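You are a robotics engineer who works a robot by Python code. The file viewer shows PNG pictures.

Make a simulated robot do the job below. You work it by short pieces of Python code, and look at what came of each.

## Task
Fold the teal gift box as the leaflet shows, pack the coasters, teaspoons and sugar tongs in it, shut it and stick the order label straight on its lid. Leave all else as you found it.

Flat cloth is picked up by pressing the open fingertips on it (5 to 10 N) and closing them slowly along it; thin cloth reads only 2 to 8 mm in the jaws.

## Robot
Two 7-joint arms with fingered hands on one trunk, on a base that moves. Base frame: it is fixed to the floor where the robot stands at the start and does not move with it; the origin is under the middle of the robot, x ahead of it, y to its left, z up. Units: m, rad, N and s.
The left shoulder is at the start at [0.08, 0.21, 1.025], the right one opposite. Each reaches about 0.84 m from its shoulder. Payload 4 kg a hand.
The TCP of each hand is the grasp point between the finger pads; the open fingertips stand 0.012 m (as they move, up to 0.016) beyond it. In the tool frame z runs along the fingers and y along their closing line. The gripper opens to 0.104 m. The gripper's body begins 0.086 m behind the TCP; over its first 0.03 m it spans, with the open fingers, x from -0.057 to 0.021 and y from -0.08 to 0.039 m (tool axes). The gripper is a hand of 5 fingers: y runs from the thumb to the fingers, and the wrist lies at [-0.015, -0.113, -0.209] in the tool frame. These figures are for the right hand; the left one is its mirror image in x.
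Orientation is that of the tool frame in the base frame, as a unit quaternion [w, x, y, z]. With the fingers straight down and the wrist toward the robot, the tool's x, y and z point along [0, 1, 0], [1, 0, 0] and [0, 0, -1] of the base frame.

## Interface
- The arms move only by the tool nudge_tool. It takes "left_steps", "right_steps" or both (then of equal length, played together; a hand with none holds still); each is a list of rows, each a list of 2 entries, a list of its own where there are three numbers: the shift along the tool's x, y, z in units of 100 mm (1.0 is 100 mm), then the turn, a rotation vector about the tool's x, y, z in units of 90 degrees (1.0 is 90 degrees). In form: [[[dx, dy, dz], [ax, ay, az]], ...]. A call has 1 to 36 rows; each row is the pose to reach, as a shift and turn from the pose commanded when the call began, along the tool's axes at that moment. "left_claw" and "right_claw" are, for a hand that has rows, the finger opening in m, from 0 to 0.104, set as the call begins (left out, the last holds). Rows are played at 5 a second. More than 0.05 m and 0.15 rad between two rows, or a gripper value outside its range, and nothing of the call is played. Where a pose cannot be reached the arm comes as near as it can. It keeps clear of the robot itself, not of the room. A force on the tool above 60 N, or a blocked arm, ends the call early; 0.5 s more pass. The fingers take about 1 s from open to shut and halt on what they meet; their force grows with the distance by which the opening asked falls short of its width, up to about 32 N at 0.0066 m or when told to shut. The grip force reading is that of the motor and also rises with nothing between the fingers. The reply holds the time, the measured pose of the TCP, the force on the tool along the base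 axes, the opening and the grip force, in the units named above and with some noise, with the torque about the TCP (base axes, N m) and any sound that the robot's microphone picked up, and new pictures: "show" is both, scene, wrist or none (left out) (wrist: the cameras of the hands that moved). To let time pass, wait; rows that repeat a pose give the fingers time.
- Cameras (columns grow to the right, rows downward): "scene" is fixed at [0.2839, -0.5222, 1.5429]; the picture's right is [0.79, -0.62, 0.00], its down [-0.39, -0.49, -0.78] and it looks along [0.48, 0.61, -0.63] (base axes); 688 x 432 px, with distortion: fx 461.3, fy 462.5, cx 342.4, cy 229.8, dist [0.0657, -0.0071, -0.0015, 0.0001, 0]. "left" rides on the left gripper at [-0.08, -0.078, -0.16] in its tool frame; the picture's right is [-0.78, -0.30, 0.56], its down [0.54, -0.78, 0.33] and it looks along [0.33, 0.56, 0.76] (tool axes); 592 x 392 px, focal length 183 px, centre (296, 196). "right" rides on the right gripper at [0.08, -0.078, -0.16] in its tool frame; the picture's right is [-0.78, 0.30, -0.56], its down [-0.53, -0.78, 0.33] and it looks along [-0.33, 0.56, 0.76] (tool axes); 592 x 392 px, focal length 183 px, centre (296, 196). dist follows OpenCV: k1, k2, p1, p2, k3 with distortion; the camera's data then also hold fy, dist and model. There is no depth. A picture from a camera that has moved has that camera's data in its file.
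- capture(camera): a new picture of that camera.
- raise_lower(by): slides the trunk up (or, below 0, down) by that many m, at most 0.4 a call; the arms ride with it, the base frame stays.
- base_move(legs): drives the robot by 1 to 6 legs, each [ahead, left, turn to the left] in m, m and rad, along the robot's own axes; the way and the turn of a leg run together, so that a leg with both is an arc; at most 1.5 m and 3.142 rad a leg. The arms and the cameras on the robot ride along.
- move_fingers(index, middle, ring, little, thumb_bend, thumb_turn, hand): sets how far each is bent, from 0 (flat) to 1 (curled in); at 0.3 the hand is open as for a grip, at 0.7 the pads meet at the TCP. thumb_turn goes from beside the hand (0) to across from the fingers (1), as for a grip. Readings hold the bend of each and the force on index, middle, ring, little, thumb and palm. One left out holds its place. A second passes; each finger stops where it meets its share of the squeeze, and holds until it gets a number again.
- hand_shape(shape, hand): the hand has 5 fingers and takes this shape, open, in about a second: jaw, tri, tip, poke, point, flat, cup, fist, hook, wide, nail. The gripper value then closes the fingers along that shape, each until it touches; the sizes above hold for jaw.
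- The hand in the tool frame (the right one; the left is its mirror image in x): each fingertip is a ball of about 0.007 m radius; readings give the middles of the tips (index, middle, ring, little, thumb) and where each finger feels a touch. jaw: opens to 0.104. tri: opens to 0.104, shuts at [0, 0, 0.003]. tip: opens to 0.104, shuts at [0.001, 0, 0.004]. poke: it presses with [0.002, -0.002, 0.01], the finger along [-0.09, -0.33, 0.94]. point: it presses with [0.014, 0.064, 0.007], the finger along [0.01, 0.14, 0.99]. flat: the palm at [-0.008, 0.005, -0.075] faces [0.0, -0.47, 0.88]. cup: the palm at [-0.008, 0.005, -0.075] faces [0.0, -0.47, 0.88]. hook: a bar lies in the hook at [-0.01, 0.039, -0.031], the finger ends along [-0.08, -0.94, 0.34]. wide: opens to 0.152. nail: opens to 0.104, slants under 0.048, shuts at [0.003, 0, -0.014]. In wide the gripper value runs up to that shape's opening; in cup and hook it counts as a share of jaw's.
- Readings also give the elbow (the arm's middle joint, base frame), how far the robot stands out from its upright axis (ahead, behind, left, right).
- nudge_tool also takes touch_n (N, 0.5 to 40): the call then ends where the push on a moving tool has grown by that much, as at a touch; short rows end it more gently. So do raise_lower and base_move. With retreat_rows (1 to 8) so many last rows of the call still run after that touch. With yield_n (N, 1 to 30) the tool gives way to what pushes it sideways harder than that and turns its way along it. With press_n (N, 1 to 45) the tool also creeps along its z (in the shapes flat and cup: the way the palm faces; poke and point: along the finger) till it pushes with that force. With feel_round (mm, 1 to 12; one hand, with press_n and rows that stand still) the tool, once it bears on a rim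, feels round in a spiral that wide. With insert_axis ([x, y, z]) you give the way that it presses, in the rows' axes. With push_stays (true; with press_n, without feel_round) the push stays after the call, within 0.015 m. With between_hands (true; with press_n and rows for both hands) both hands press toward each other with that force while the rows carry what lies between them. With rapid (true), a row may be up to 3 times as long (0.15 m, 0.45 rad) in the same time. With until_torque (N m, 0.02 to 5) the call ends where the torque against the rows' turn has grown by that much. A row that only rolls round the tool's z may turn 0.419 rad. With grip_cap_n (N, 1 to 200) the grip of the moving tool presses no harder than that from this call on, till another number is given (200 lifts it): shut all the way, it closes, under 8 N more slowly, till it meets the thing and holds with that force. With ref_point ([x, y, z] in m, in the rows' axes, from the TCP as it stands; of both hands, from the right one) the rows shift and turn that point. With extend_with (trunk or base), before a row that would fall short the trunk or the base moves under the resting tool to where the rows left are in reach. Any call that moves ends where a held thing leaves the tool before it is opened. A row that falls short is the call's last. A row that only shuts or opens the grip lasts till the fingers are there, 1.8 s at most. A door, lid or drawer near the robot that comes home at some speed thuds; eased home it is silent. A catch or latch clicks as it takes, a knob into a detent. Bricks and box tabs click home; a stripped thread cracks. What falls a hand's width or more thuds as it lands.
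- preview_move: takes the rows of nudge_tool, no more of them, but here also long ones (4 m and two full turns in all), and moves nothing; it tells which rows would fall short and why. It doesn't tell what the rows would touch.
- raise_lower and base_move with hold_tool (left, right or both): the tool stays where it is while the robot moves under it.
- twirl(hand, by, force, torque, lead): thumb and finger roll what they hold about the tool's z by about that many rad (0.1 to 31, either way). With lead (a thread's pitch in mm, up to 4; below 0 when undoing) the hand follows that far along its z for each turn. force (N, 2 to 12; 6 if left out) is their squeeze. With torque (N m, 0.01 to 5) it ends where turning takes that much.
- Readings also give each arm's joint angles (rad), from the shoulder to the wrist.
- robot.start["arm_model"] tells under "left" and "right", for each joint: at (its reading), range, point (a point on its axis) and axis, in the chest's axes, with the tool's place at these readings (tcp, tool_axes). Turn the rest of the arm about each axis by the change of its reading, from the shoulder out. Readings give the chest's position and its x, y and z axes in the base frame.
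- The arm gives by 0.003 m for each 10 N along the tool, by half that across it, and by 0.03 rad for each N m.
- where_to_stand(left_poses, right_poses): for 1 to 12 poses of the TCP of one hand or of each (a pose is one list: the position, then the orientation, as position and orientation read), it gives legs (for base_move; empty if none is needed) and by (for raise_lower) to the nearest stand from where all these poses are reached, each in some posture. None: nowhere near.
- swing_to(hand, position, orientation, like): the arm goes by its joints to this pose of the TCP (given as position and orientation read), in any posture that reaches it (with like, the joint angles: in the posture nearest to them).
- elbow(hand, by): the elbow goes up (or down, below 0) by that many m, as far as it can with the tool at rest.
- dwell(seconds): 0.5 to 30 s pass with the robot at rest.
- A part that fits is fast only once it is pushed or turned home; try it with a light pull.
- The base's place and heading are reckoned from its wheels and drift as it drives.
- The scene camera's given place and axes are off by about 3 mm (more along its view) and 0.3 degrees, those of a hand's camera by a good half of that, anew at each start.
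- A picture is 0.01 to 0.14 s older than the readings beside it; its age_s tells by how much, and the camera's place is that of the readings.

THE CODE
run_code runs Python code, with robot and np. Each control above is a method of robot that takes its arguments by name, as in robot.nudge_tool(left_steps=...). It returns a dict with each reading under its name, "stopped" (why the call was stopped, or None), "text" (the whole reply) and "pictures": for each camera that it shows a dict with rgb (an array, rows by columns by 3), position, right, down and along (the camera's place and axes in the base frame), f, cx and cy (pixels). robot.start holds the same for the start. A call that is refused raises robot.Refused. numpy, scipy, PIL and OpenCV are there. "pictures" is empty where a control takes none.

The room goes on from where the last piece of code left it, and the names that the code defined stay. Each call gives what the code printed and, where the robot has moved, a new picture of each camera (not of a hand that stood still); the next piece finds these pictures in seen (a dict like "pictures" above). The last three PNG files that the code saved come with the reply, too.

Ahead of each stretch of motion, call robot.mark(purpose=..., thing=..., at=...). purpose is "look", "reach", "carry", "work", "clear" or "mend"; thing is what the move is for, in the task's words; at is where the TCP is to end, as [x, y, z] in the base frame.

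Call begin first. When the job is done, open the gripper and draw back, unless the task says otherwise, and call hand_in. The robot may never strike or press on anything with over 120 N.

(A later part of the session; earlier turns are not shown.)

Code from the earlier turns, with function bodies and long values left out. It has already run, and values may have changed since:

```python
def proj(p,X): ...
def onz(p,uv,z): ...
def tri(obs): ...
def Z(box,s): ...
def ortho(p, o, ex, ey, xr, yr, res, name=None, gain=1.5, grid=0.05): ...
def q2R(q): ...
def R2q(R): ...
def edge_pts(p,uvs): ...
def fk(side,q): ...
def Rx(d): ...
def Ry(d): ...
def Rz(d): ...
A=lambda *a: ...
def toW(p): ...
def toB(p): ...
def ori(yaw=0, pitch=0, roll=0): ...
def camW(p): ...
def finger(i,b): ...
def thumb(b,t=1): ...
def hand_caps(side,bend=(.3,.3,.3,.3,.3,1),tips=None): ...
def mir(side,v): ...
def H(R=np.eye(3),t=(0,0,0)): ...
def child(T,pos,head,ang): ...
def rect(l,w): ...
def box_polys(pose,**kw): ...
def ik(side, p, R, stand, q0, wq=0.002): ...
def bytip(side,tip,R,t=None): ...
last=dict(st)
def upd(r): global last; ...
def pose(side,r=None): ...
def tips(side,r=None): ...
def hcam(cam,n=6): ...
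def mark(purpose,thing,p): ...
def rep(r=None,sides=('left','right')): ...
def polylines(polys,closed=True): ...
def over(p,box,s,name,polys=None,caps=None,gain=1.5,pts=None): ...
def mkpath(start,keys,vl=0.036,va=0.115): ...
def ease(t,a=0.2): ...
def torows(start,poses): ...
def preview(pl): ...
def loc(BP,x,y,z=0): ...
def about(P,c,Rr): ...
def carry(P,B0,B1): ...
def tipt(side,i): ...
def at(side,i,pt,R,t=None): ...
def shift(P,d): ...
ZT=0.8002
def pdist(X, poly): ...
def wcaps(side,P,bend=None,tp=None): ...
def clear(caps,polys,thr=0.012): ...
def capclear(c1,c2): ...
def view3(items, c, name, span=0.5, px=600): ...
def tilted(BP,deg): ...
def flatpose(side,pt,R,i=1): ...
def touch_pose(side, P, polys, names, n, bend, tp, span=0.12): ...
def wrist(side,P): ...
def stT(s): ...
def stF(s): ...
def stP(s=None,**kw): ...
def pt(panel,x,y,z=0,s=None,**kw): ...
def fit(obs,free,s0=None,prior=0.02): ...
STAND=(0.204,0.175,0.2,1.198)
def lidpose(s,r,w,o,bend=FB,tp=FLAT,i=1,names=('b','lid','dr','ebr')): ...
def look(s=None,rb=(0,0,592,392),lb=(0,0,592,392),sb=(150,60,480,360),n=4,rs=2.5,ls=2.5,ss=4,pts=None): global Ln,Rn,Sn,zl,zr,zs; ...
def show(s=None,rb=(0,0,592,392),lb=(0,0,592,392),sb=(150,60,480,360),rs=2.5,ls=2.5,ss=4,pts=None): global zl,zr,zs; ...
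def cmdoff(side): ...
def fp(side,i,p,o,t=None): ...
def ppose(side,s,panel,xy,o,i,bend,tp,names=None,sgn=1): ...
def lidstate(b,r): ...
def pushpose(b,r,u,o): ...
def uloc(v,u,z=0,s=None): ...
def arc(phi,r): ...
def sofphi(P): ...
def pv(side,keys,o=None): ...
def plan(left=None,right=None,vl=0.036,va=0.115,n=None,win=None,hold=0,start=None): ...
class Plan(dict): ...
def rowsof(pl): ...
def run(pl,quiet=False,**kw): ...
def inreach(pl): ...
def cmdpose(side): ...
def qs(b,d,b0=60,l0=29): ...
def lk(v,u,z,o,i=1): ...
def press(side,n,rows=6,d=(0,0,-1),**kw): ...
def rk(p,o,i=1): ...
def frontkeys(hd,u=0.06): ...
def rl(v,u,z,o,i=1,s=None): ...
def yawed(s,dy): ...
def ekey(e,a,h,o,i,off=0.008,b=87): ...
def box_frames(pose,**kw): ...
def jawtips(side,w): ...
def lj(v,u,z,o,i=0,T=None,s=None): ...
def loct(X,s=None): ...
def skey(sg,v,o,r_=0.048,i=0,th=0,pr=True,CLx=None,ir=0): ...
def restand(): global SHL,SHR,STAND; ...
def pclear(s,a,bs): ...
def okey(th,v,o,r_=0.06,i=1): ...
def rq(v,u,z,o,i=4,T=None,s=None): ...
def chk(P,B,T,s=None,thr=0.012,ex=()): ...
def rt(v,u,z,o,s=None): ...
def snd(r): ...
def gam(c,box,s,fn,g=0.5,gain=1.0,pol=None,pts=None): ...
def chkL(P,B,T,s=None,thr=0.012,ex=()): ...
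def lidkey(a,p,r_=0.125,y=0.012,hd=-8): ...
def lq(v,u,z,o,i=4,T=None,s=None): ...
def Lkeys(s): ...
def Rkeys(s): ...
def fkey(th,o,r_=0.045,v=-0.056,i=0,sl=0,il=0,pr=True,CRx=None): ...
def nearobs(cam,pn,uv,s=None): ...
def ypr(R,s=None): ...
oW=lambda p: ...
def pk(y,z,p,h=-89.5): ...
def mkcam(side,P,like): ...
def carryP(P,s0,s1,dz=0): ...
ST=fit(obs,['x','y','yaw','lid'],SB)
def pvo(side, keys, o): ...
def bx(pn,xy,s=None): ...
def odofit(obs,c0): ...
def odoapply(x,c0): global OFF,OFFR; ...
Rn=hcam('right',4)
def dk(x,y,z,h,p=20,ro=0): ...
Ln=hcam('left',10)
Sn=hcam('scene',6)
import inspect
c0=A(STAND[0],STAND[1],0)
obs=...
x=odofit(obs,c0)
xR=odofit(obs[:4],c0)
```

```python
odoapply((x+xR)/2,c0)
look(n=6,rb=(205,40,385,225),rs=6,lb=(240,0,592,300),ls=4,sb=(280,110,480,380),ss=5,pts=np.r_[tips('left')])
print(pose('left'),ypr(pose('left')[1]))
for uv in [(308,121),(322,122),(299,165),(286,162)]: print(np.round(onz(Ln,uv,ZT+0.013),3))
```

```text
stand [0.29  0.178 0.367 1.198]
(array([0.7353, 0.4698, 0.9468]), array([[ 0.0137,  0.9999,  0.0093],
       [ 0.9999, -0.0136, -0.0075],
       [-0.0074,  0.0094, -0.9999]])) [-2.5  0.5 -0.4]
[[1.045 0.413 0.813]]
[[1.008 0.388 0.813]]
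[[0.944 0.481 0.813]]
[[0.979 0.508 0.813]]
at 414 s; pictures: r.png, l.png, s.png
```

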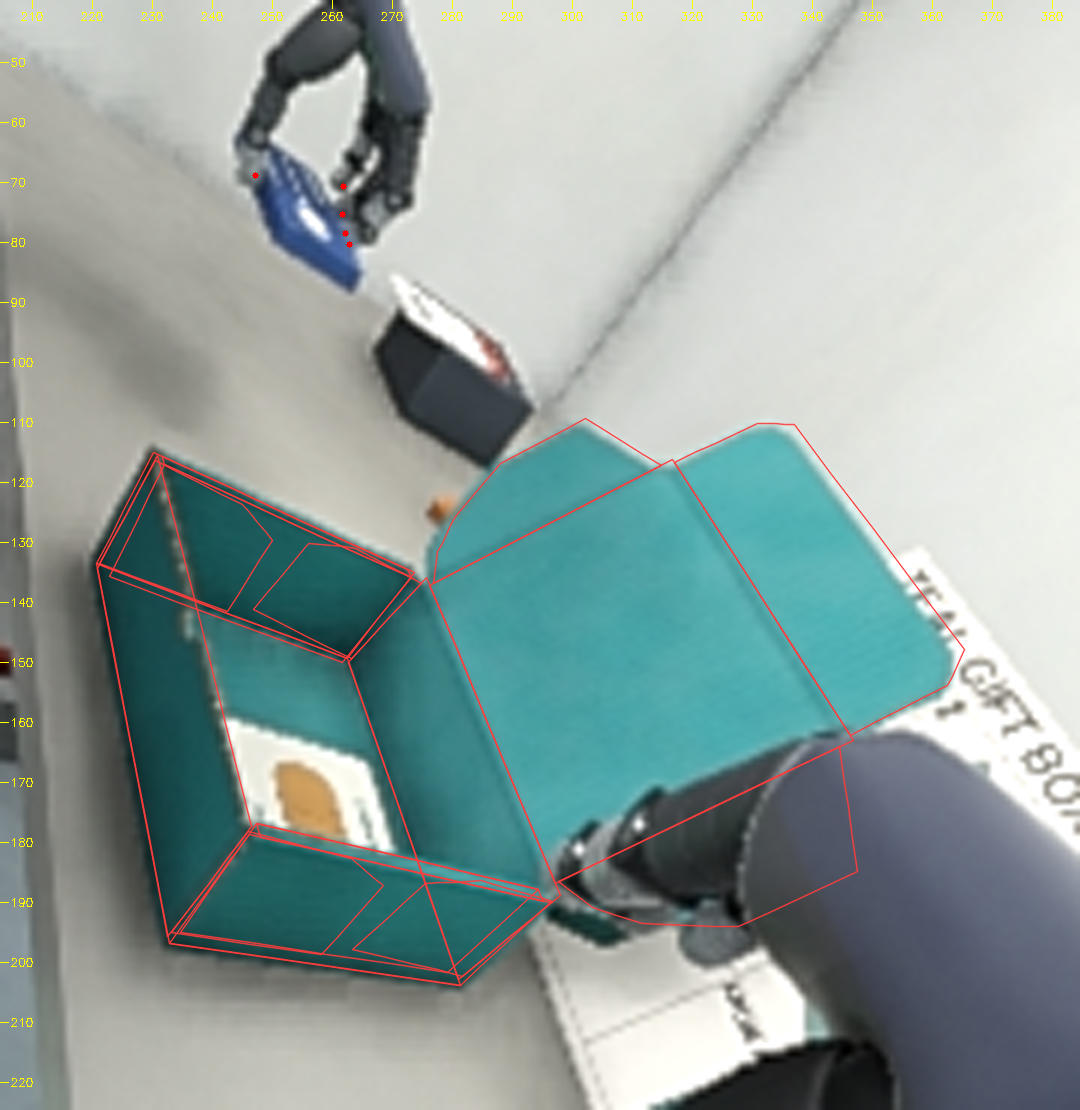

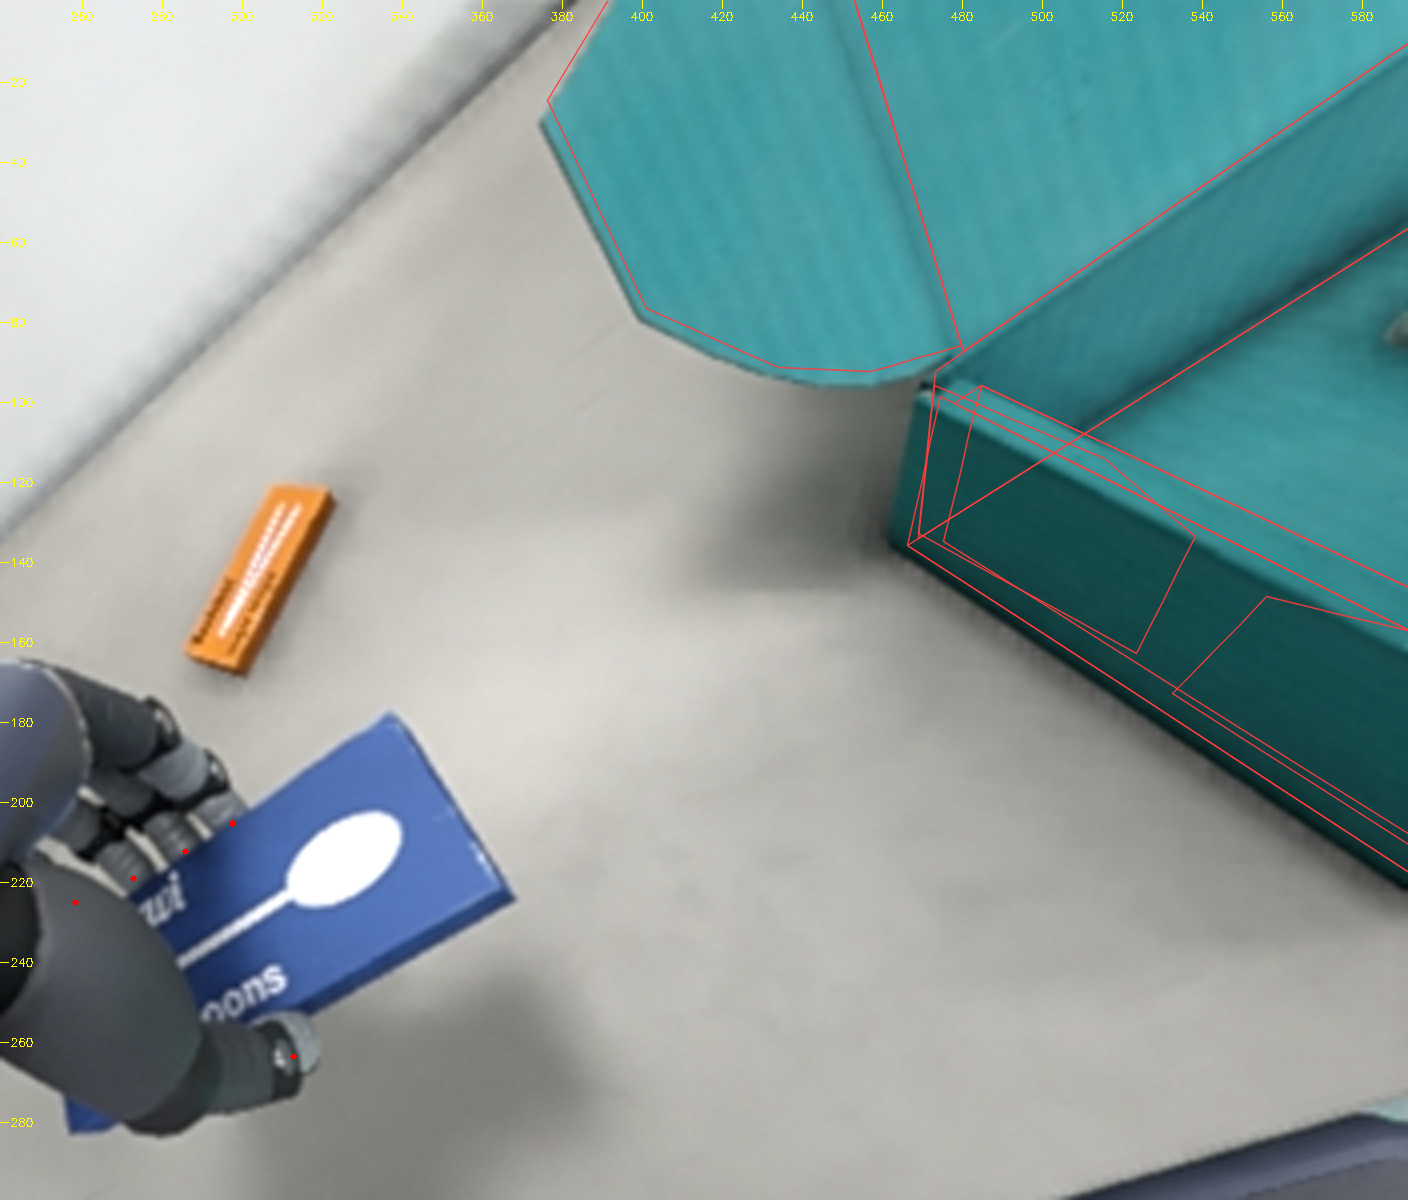

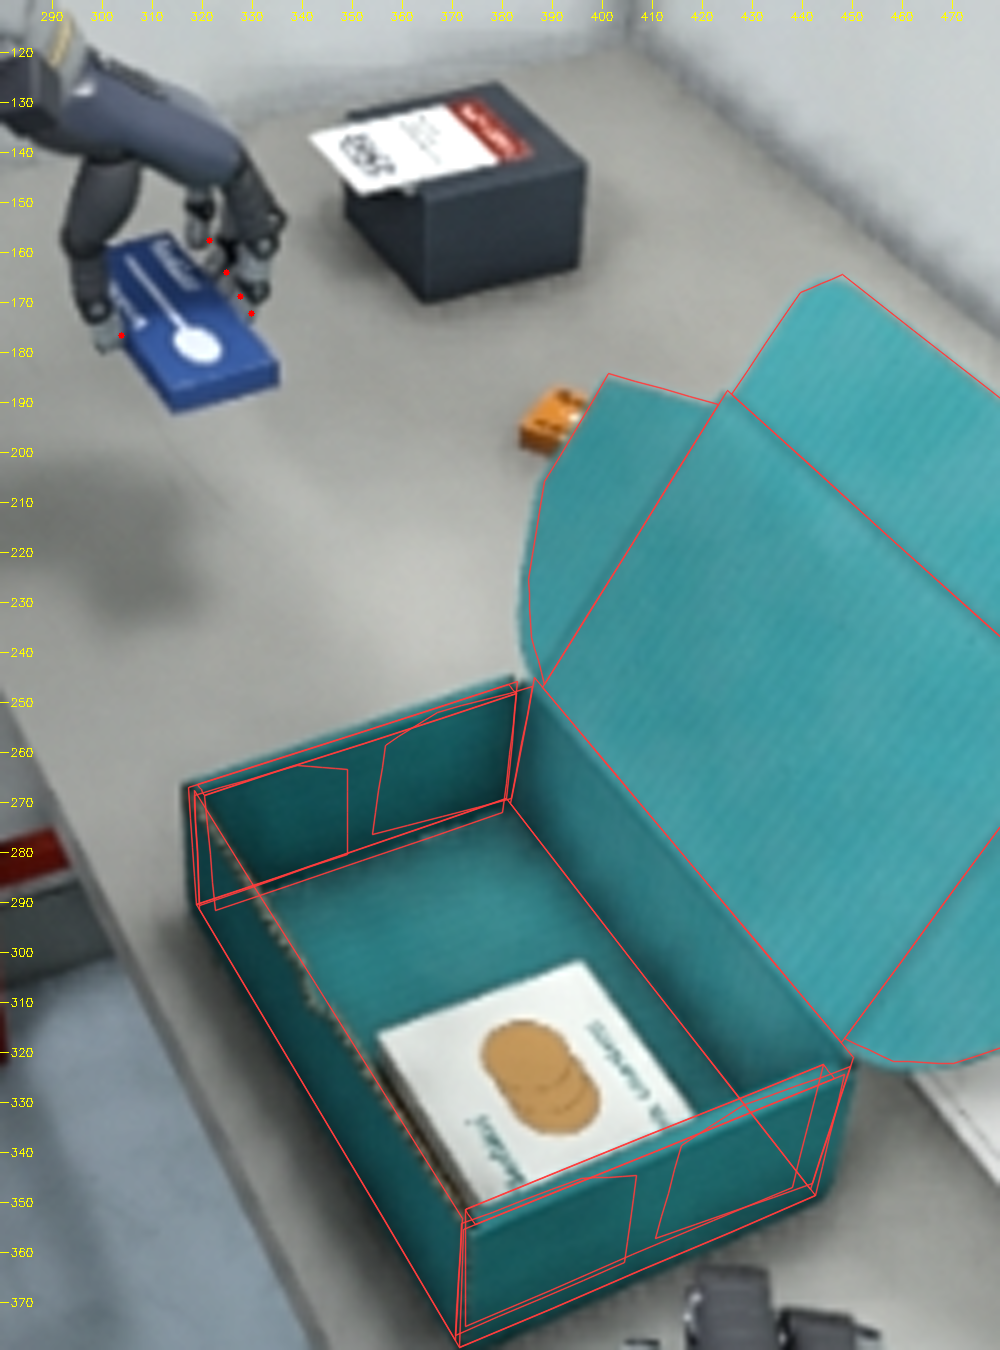

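```python
P=pose('left')
for uv in [(337.5,177.5),(366,219.5),(256.5,282)]:
    X=onz(Ln,uv,P[0][2]+0.001)[0]; print(np.round(X,3),np.round(P[1].T@(X-P[0]),3))
for uv in [(313.5,188),(334.5,181.7),(313.5,156)]:
    X=onz(Sn,uv,P[0][2]+0.001)[0]; print('S',np.round(X,3),np.round(P[1].T@(X-P[0]),3))
for uv in [(355,316),(396,302)]: print('coaster',loct(onz(Sn,uv,ZT+0.016)[0]))
Rp=ori(ST['yaw'])
Pput=(uloc(-0.002,-0.018,0.028),Rp)
keys=[(A(0.722,0.30,0.945),Rp),(uloc(-0.002,0.0,0.125),Rp),shift(Pput,(0,0,0.05)),shift(Pput,(0,0,0.010))]
pl=plan(left=keys); print(len(pl['left']),inreach(pl))
B,T=last['left_bend'],last['left_fingertips']
for Q in pl['left'][::2]+[Pput]: print(np.round(Q[0],3),chkL(Q,B,T,thr=0.02))
```

```text
[0.765 0.409 0.948] [-0.061  0.031 -0.   ]
[0.712 0.406 0.948] [-0.064 -0.022 -0.001]
[0.711 0.54  0.948] [ 0.07  -0.025 -0.002]
S [0.703 0.409 0.948] [-0.061 -0.031 -0.001]
S [0.758 0.414 0.948] [-0.056  0.024 -0.   ]
S [0.756 0.545 0.948] [ 0.076  0.02  -0.001]
coaster [-0.045  0.012  0.016]
coaster [0.05  0.009 0.016]
16 True
[0.735 0.464 0.947] {}
[0.73  0.421 0.947] {}
[0.724 0.351 0.946] {}
[0.722 0.281 0.945] {}
[0.722 0.201 0.94 ] {}
[0.722 0.132 0.931] {}
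[0.723 0.097 0.888] {}
[0.723 0.097 0.844] {}
[0.723 0.097 0.828] {'th/floor': 16, 'f1/floor': 17, 'f0/floor': 17, 'th/table': 17, 'f1/table': 18, 'f0/table': 18}
at 414 s; pictures: scene
```

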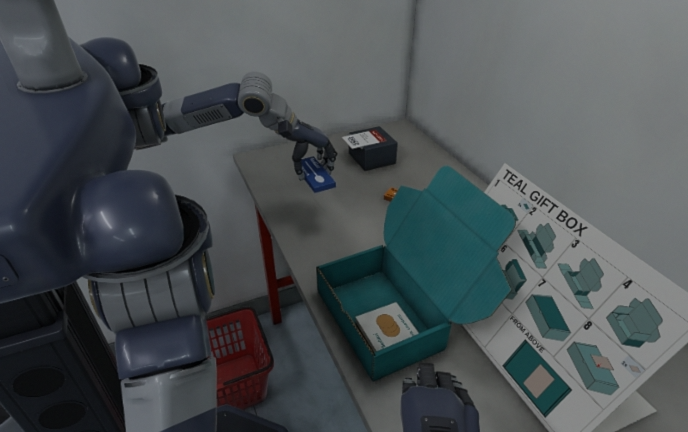

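```python
mark('carry','teaspoons',Pput[0])
r=run(pl)
pl2=plan(left=[shift(Pput,(0,0,-0.005))],n=4)
r=run(pl2,touch_n=2.0)
look(n=3,rb=(205,40,385,225),rs=6,lb=(140,60,592,392),ls=3,sb=(280,180,500,400),ss=5)
```

```text
t 418.7 stopped: None []
left p [0.7275 0.0978 0.8362] F [-0.5  0.1 -1.5] ff [7.0, 4.1, 2.0, 0.0, 13.1, 0.0] bend [0.51, 0.51, 0.51, 0.55, 0.52, 1.0] w 0.0477 q [ 0.03  0.94 -1.52  1.59  0.29 -1.61  1.54]
["left joints allow a turn about the tool's z of: [3.84, -1.92]"]
 err left [ 4.6  1.3 -2. ] mm [-0.2  0.1 -0. ] rows 16
t 420.0 stopped: stopped in row 4 (left hand): the force on the tool changed by as much as was asked; the commanded pose now lies on the row's line, as far along as the tool got []
left p [0.7243 0.0961 0.8311] F [-0.   0.2 -0.7] ff [6.9, 4.0, 2.0, 0.0, 13.2, 0.0] bend [0.51, 0.51, 0.51, 0.55, 0.52, 1.0] w 0.0477 q [ 0.03  0.92 -1.52  1.59  0.27 -1.61  1.54]
["left joints allow a turn about the tool's z of: [3.84, -1.92]", "stopped in row 4 (left hand): the force on the tool changed by as much as was asked; the commanded pose now lies on the row's line, as far along as the tool got"]
 err left [ 1.4 -0.5  7.9] mm [-0.1  0.1 -0. ] rows 4
at 420 s; pictures: scene, right, left, r.png, l.png, s.png
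```

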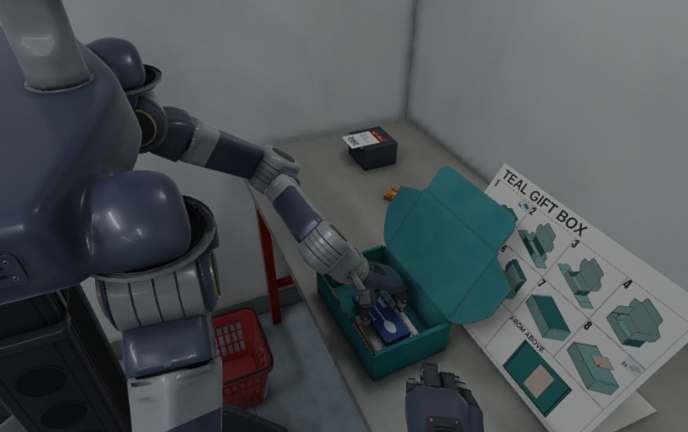

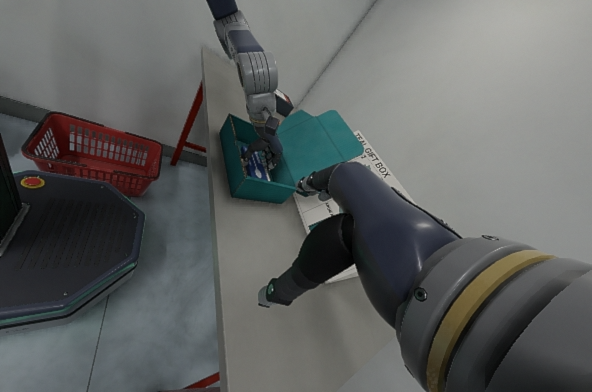

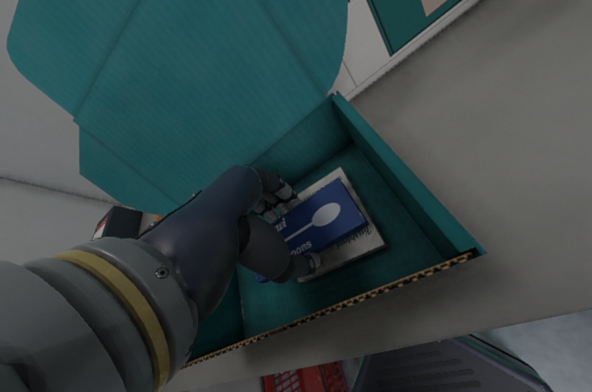

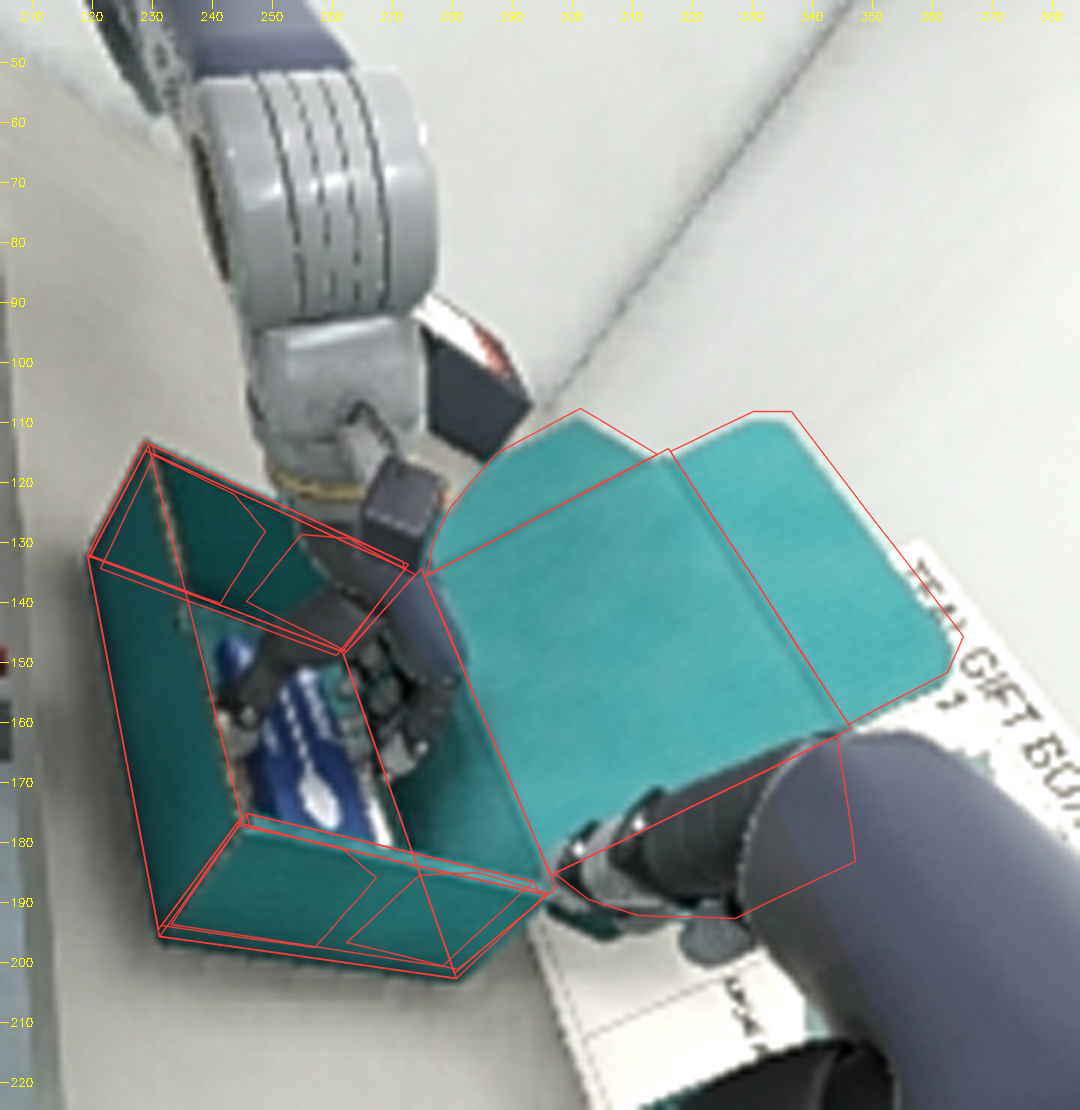

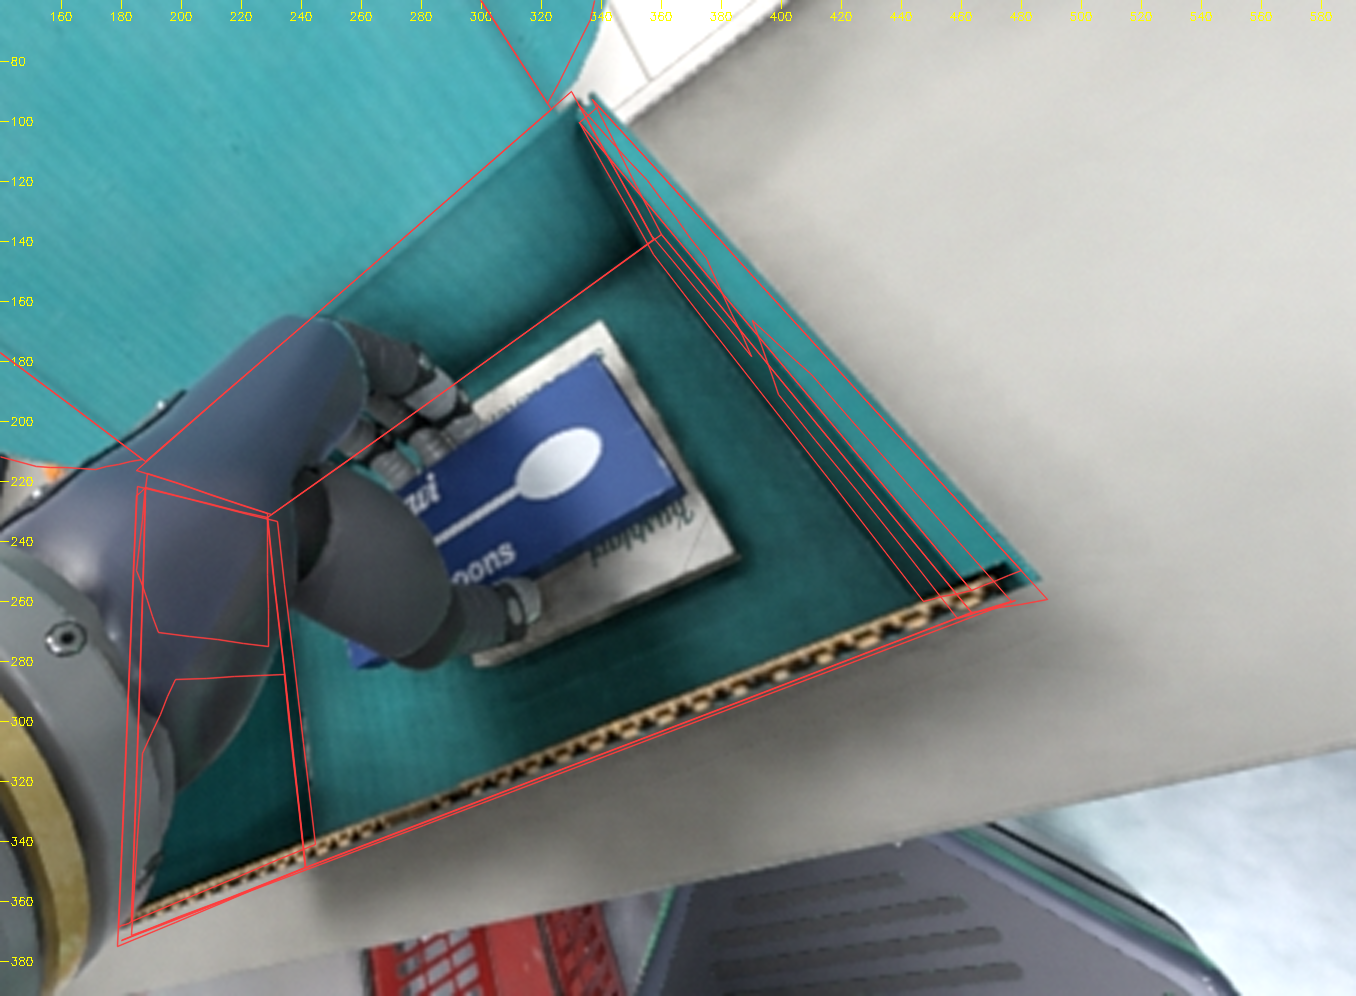

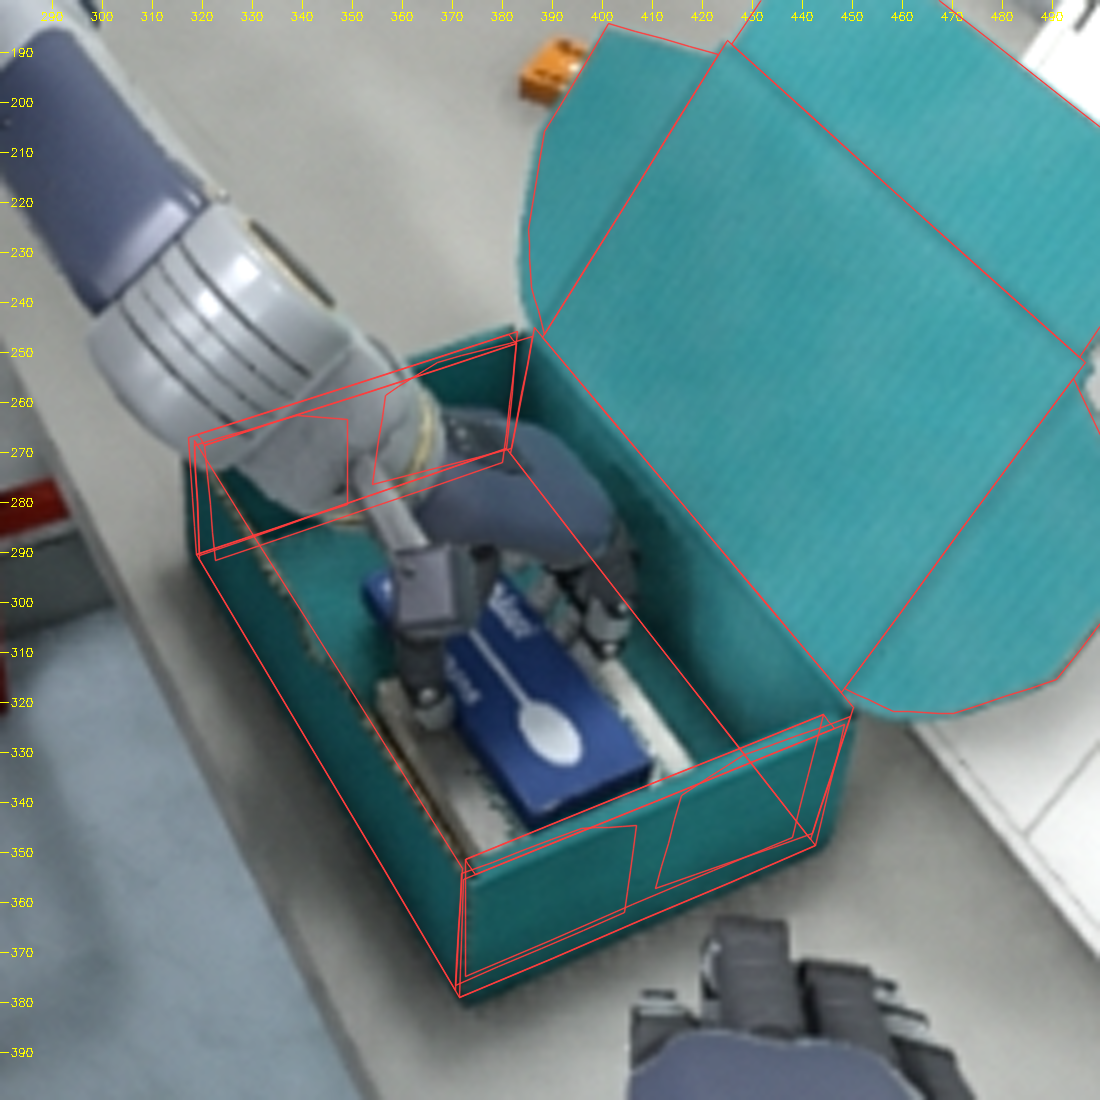

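```python
P=cmdpose('left'); 
Rt=ori(34.7); Ptong=(A(0.993,0.4475,ZT+0.012),Rt)
keys=[shift(P,(0,0,0.05)),(A(0.722,0.14,0.925),ori(2)),(A(0.735,0.33,0.935),ori(5)),(A(0.83,0.45,0.925),ori(20)),(A(0.975,0.452,0.885),Rt),shift(Ptong,(0,0,0.04))]
pl=plan(left=keys); print(len(pl['left']))
T68,B68=jawtips('left',0.068)
for Q in pl['left'][::2]: print(np.round(Q[0],3),chkL(Q,B68,T68,thr=0.03))
assert inreach(pl)
mark('clear','teaspoons',keys[0][0])
P=pose('left'); r=run(Plan({'left':[P]*2}),left_claw=0.068)
mark('reach','sugar tongs',Ptong[0])
pl=plan(left=keys); r=run(pl)
look(n=4,rb=(205,40,385,225),rs=6,lb=(200,120,440,340),ls=5,sb=(280,140,500,400),ss=5,pts=tips('left'))
```

```text
23
[0.725 0.096 0.835] {'f1/floor': 23, 'f0/floor': 24, 'f1/table': 24, 'th/floor': 24, 'f0/table': 25, 'th/table': 25, 'f2/floor': 27, 'f2/table': 28, 'th/f': 28}
[0.725 0.096 0.867] {'th/f': 29}
[0.723 0.124 0.918] {}
[0.723 0.188 0.93 ] {}
[0.728 0.262 0.934] {}
[0.735 0.332 0.935] {}
[0.767 0.402 0.932] {}
[0.821 0.449 0.926] {}
[0.887 0.451 0.916] {}
[0.958 0.452 0.895] {}
[0.987 0.45  0.868] {}
[0.993 0.448 0.852] {}
t 421.4 stopped: None []
left p [0.7244 0.0962 0.8309] F [-0.6 -0.5 -0.4] ff [0.0, 0.0, 0.0, 0.0, 0.1, 0.0] bend [0.44, 0.44, 0.44, 0.45, 0.43, 0.99] w 0.069 q [ 0.03  0.92 -1.52  1.59  0.27 -1.61  1.54]
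["left joints allow a turn about the tool's z of: [3.84, -1.92]"]
 err left [ 0.1  0.1 -0.2] mm [-0.1  0.1 -0. ] rows 2
t 426.3 stopped: None []
left p [0.9939 0.4479 0.8557] F [-0.2  0.1 -0.6] ff [0.0, 0.0, 0.1, 0.0, 0.0, 0.1] bend [0.44, 0.44, 0.44, 0.45, 0.43, 0.99] w 0.069 q [ 0.47  1.16 -1.28  0.87  0.5  -1.18  1.11]
["left joints allow a turn about the tool's z of: [1.571, -0.698]"]
 err left [0.9 0.4 3.5] mm [ 0.1 -0.   0.2] rows 23
at 426 s; pictures: scene, left, r.png, l.png, s.png
```

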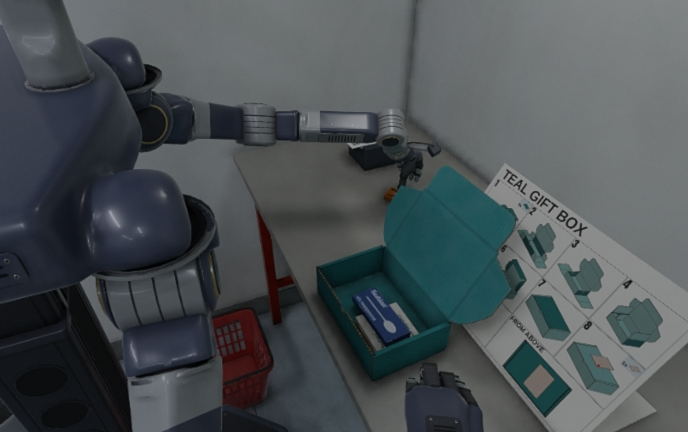

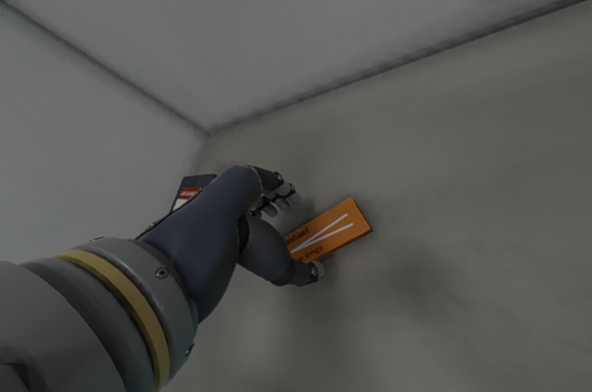

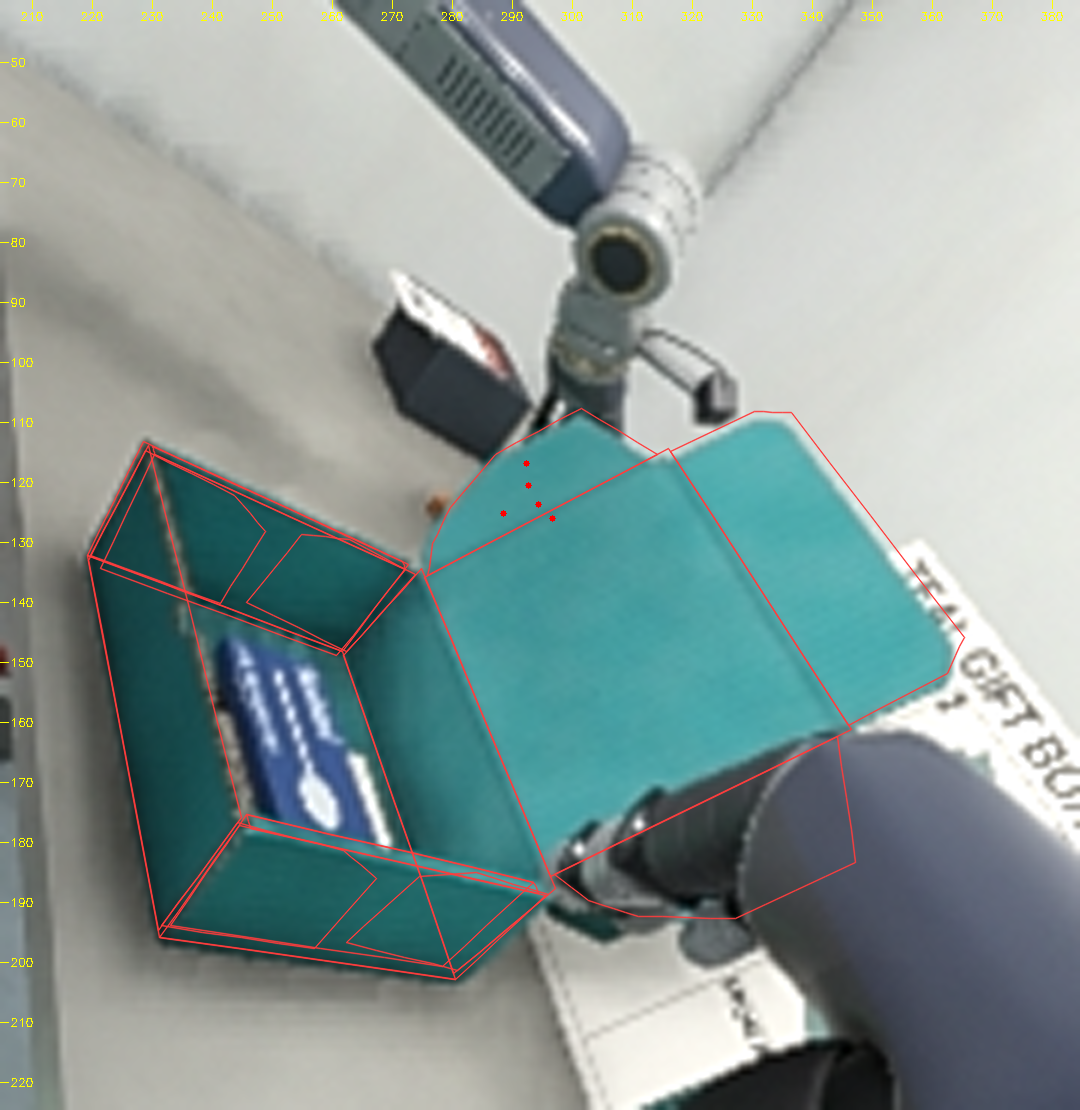

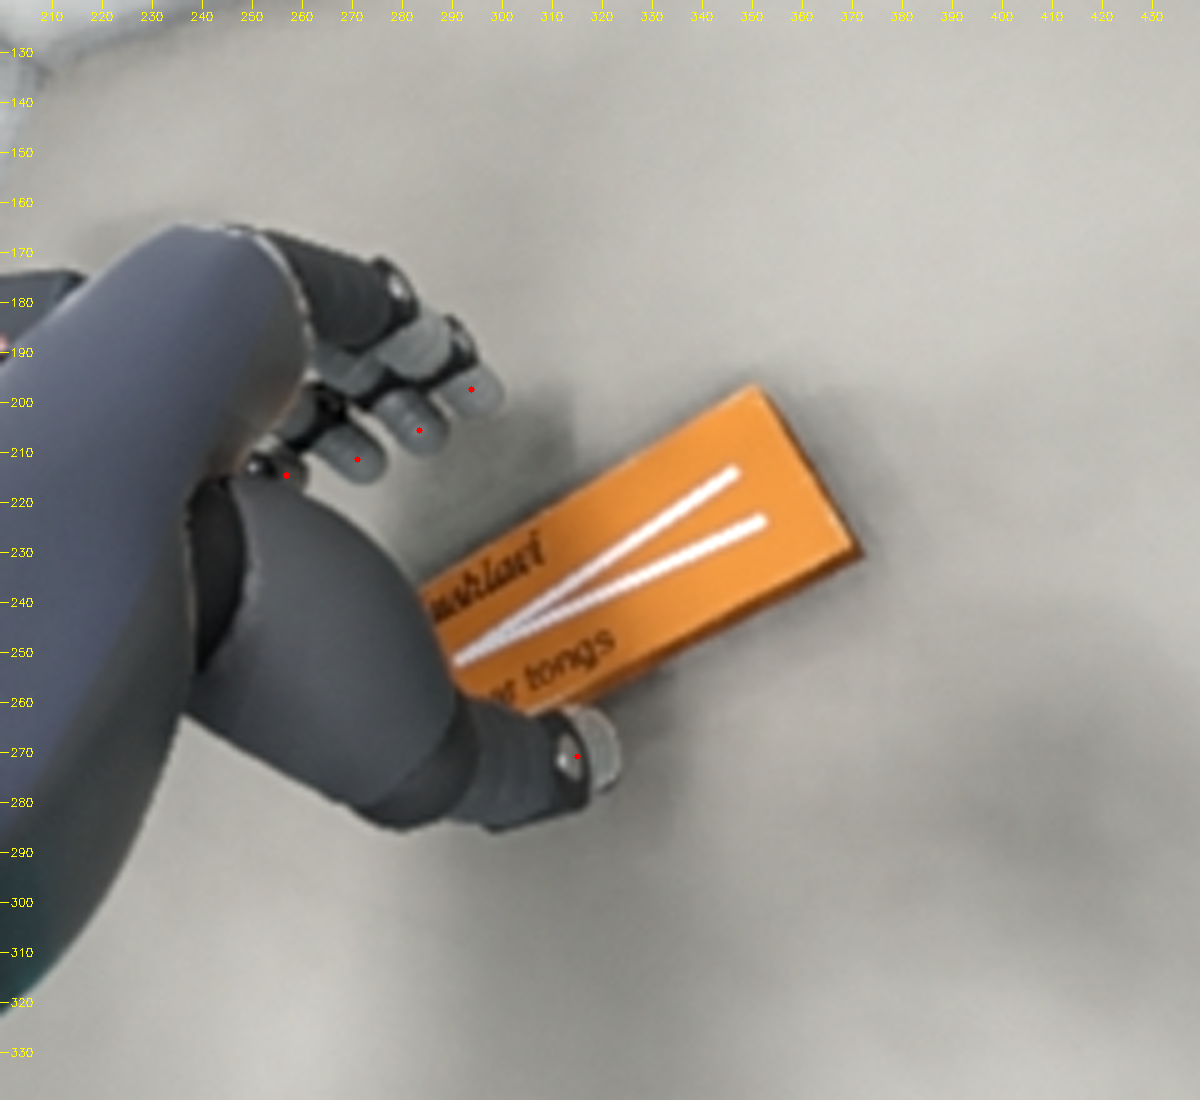

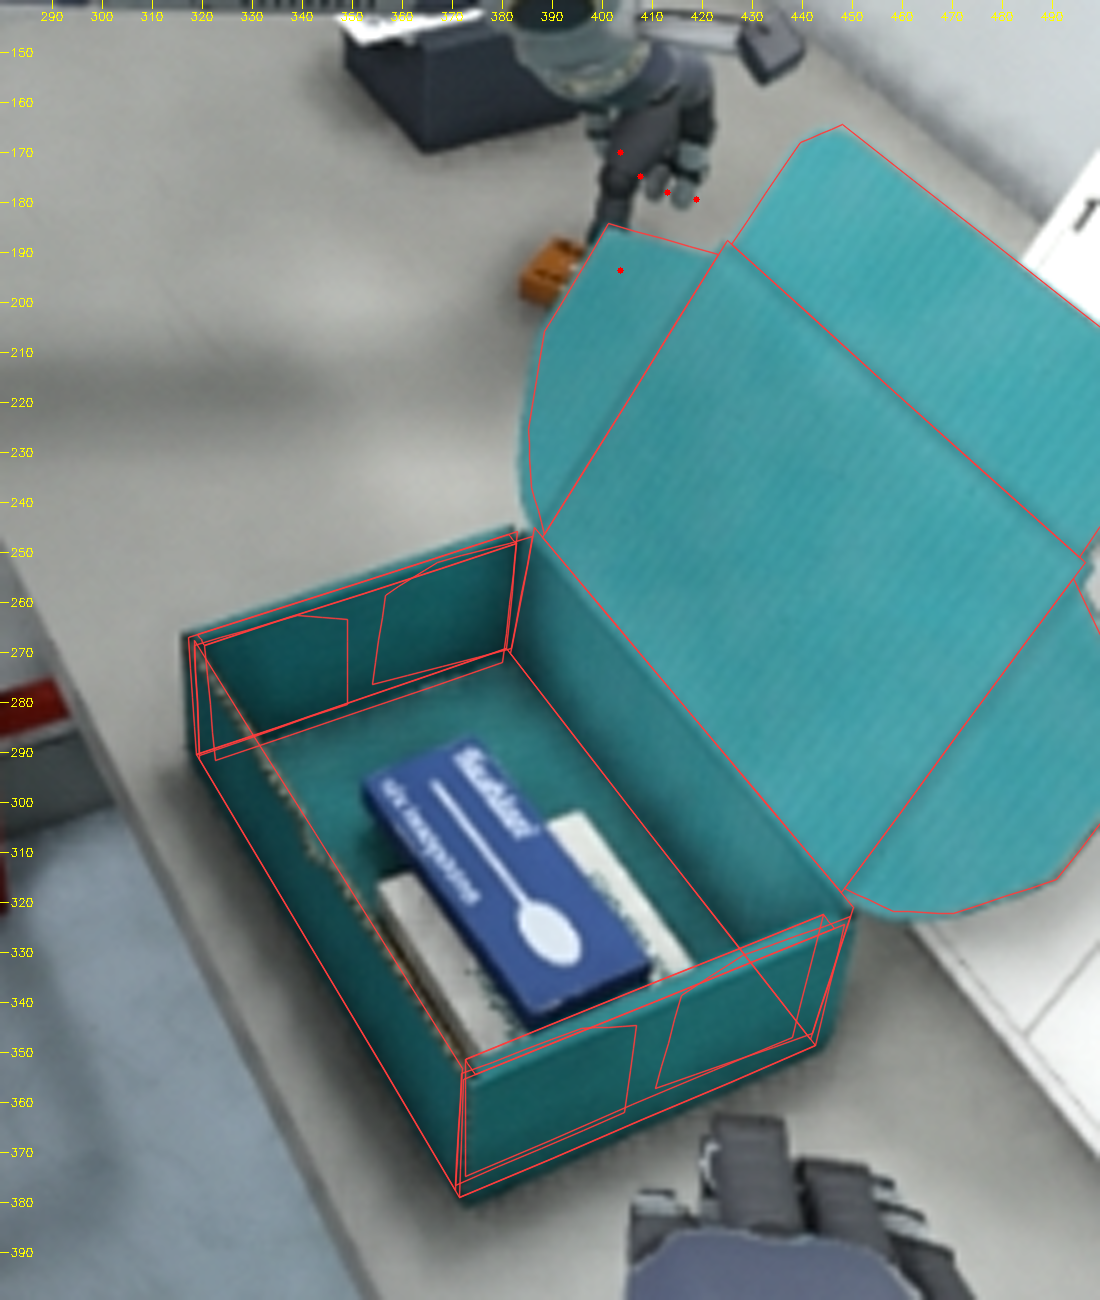

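```python
P=pose('left')
pp=[]
for uv in [(351,196.3),(369.7,227.6),(283.5,237.5),(305,262)]:
    X=onz(Ln,uv,ZT+0.013)[0]; pp.append(X); print(np.round(X,3),np.round(P[1].T@(X-P[0]),3))
print(np.round(P[1].T@(onz(Ln,(372.3,230.3),ZT)[0]-P[0]),3))
for uv in [(352,295),(374.5,287),(409.5,333),(386,342)]: print('spoons',loct(onz(Sn,uv,ZT+0.031)[0]))
print(last['left_fingertips'])
```

```text
[1.047 0.413 0.813] [-0.059  0.024  0.042]
[1.012 0.389 0.813] [-0.059 -0.019  0.042]
[0.986 0.501 0.813] [0.048 0.024 0.043]
[0.962 0.46  0.813] [ 0.028 -0.02   0.042]
[-0.058 -0.019  0.055]
spoons [-0.031  0.053  0.031]
spoons [0.023 0.053 0.031]
spoons [ 0.025 -0.082  0.031]
spoons [-0.026 -0.081  0.031]
[[-0.0057, 0.042, 0.0038], [0.0113, 0.0411, 0.0041], [0.0279, 0.0412, -0.0004], [0.0415, 0.0414, -0.0113], [0.0, -0.0423, 0.0033]]
at 426 s; pictures: none, as the robot has not moved
```

```python
P=cmdpose('left')
Pg=(np.r_[(pose('left')[0]+P[1]@A(-0.003,0.0015,0))[:2],ZT+0.0105],P[1])
pl=plan(left=[shift(Pg,(0,0,0.008))],n=4); r=run(pl,quiet=True)
pl=plan(left=[Pg],n=3); r=run(pl,touch_n=3)
P=pose('left'); r=run(Plan({'left':[P]*3}),left_claw=0.033,grip_cap_n=14)
```

```text
t 428.6 stopped: None []
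left p [0.9967 0.4443 0.8117] F [-1.2 -0.   1.7] ff [1.8, 1.0, 0.0, 0.0, 0.1, 0.1] bend [0.44, 0.44, 0.44, 0.45, 0.43, 0.99] w 0.0689 q [ 0.4   1.11 -1.28  0.74  0.46 -1.09  1.13]
["left joints allow a turn about the tool's z of: [1.396, -0.524]"]
 err left [-0.2 -2.   1. ] mm [-0.2 -0.   0.2] rows 3
t 429.9 stopped: None []
left p [0.9968 0.444  0.8111] F [-0.4  1.1  2.4] ff [8.2, 3.9, 2.0, 0.0, 11.6, 0.0] bend [0.55, 0.56, 0.56, 0.59, 0.55, 1.0] w 0.0403 q [ 0.4   1.11 -1.28  0.74  0.46 -1.09  1.13]
["left joints allow a turn about the tool's z of: [1.396, -0.524]"]
 err left [ 0.1 -0.3 -0.6] mm [0. 0. 0.] rows 3
at 430 s; pictures: scene, left
```

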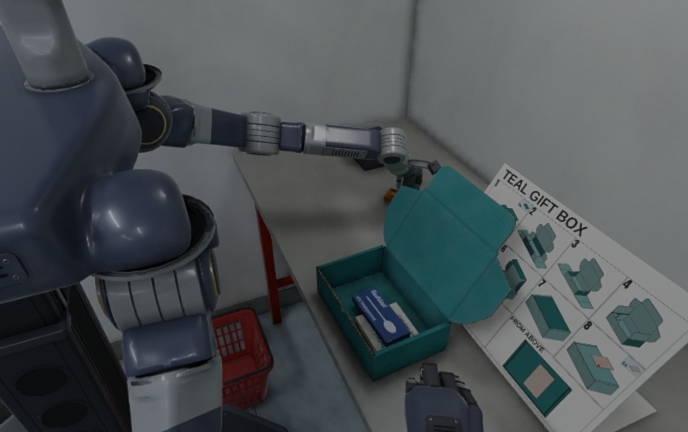

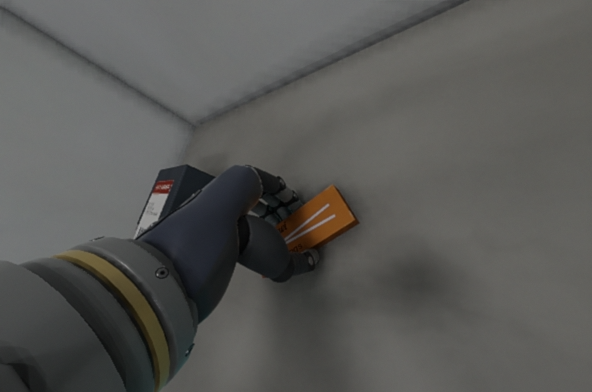

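```python
P=cmdpose('left')
Pput=(uloc(-0.001,-0.024,0.042),Rp)
keys=[shift(P,(0,0,0.035)),(A(0.95,0.455,0.895),ori(32)),(A(0.82,0.45,0.93),ori(18)),(A(0.735,0.33,0.94),ori(5)),(uloc(-0.002,0.0,0.128),Rp),shift(Pput,(0,0,0.04)),shift(Pput,(0,0,0.010))]
pl=plan(left=keys); print(len(pl['left']))
B,T=last['left_bend'],last['left_fingertips']
for Q in pl['left'][::2]: print(np.round(Q[0],3),chkL(Q,B,T,thr=0.025))
assert inreach(pl)
mark('carry','sugar tongs',Pput[0])
r=run(pl)
if r['stopped'] is None:
    pl2=plan(left=[shift(Pput,(0,0,-0.005))],n=4)
    r=run(pl2,touch_n=2.0)
look(n=3,rb=(205,40,385,225),rs=6,lb=(140,60,592,392),ls=3,sb=(280,180,500,400),ss=5)
```

```text
24
[0.997 0.444 0.815] {'f0/table': 3, 'f1/table': 3, 'th/table': 4, 'f2/table': 8, 'f3/table': 21}
[0.997 0.444 0.845] {}
[0.959 0.454 0.89 ] {}
[0.891 0.454 0.916] {}
[0.822 0.45  0.93 ] {}
[0.77  0.41  0.937] {}
[0.736 0.337 0.94 ] {}
[0.729 0.265 0.939] {}
[0.724 0.185 0.936] {}
[0.722 0.121 0.929] {}
[0.724 0.091 0.886] {}
[0.724 0.091 0.856] {}
t 435.1 stopped: None []
left p [0.7238 0.0915 0.8516] F [ 0.1  0.2 -0.6] ff [6.9, 4.4, 1.4, 0.0, 12.7, 0.0] bend [0.56, 0.56, 0.57, 0.61, 0.55, 1.0] w 0.0381 q [ 0.    0.96 -1.48  1.61  0.3  -1.66  1.54]
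["left joints allow a turn about the tool's z of: [4.014, -1.745]"]
 err left [-0.3  0.9 -0.6] mm [-0.1  0.1  0.1] rows 24
t 436.4 stopped: stopped in row 4 (left hand): the force on the tool changed by as much as was asked; the commanded pose now lies on the row's line, as far along as the tool got []
left p [0.7246 0.0907 0.845 ] F [-0.2  0.8  0.3] ff [6.5, 5.3, 1.3, 0.0, 12.9, 0.0] bend [0.56, 0.56, 0.57, 0.61, 0.55, 1.0] w 0.0381 q [ 0.    0.94 -1.49  1.6   0.29 -1.65  1.54]
["left joints allow a turn about the tool's z of: [4.014, -1.745]", "stopped in row 4 (left hand): the force on the tool changed by as much as was asked; the commanded pose now lies on the row's line, as far along as the tool got"]
 err left [0.5 0.1 7.8] mm [-0.1 -0.1  0.1] rows 4
at 436 s; pictures: scene, left, r.png, l.png, s.png
```

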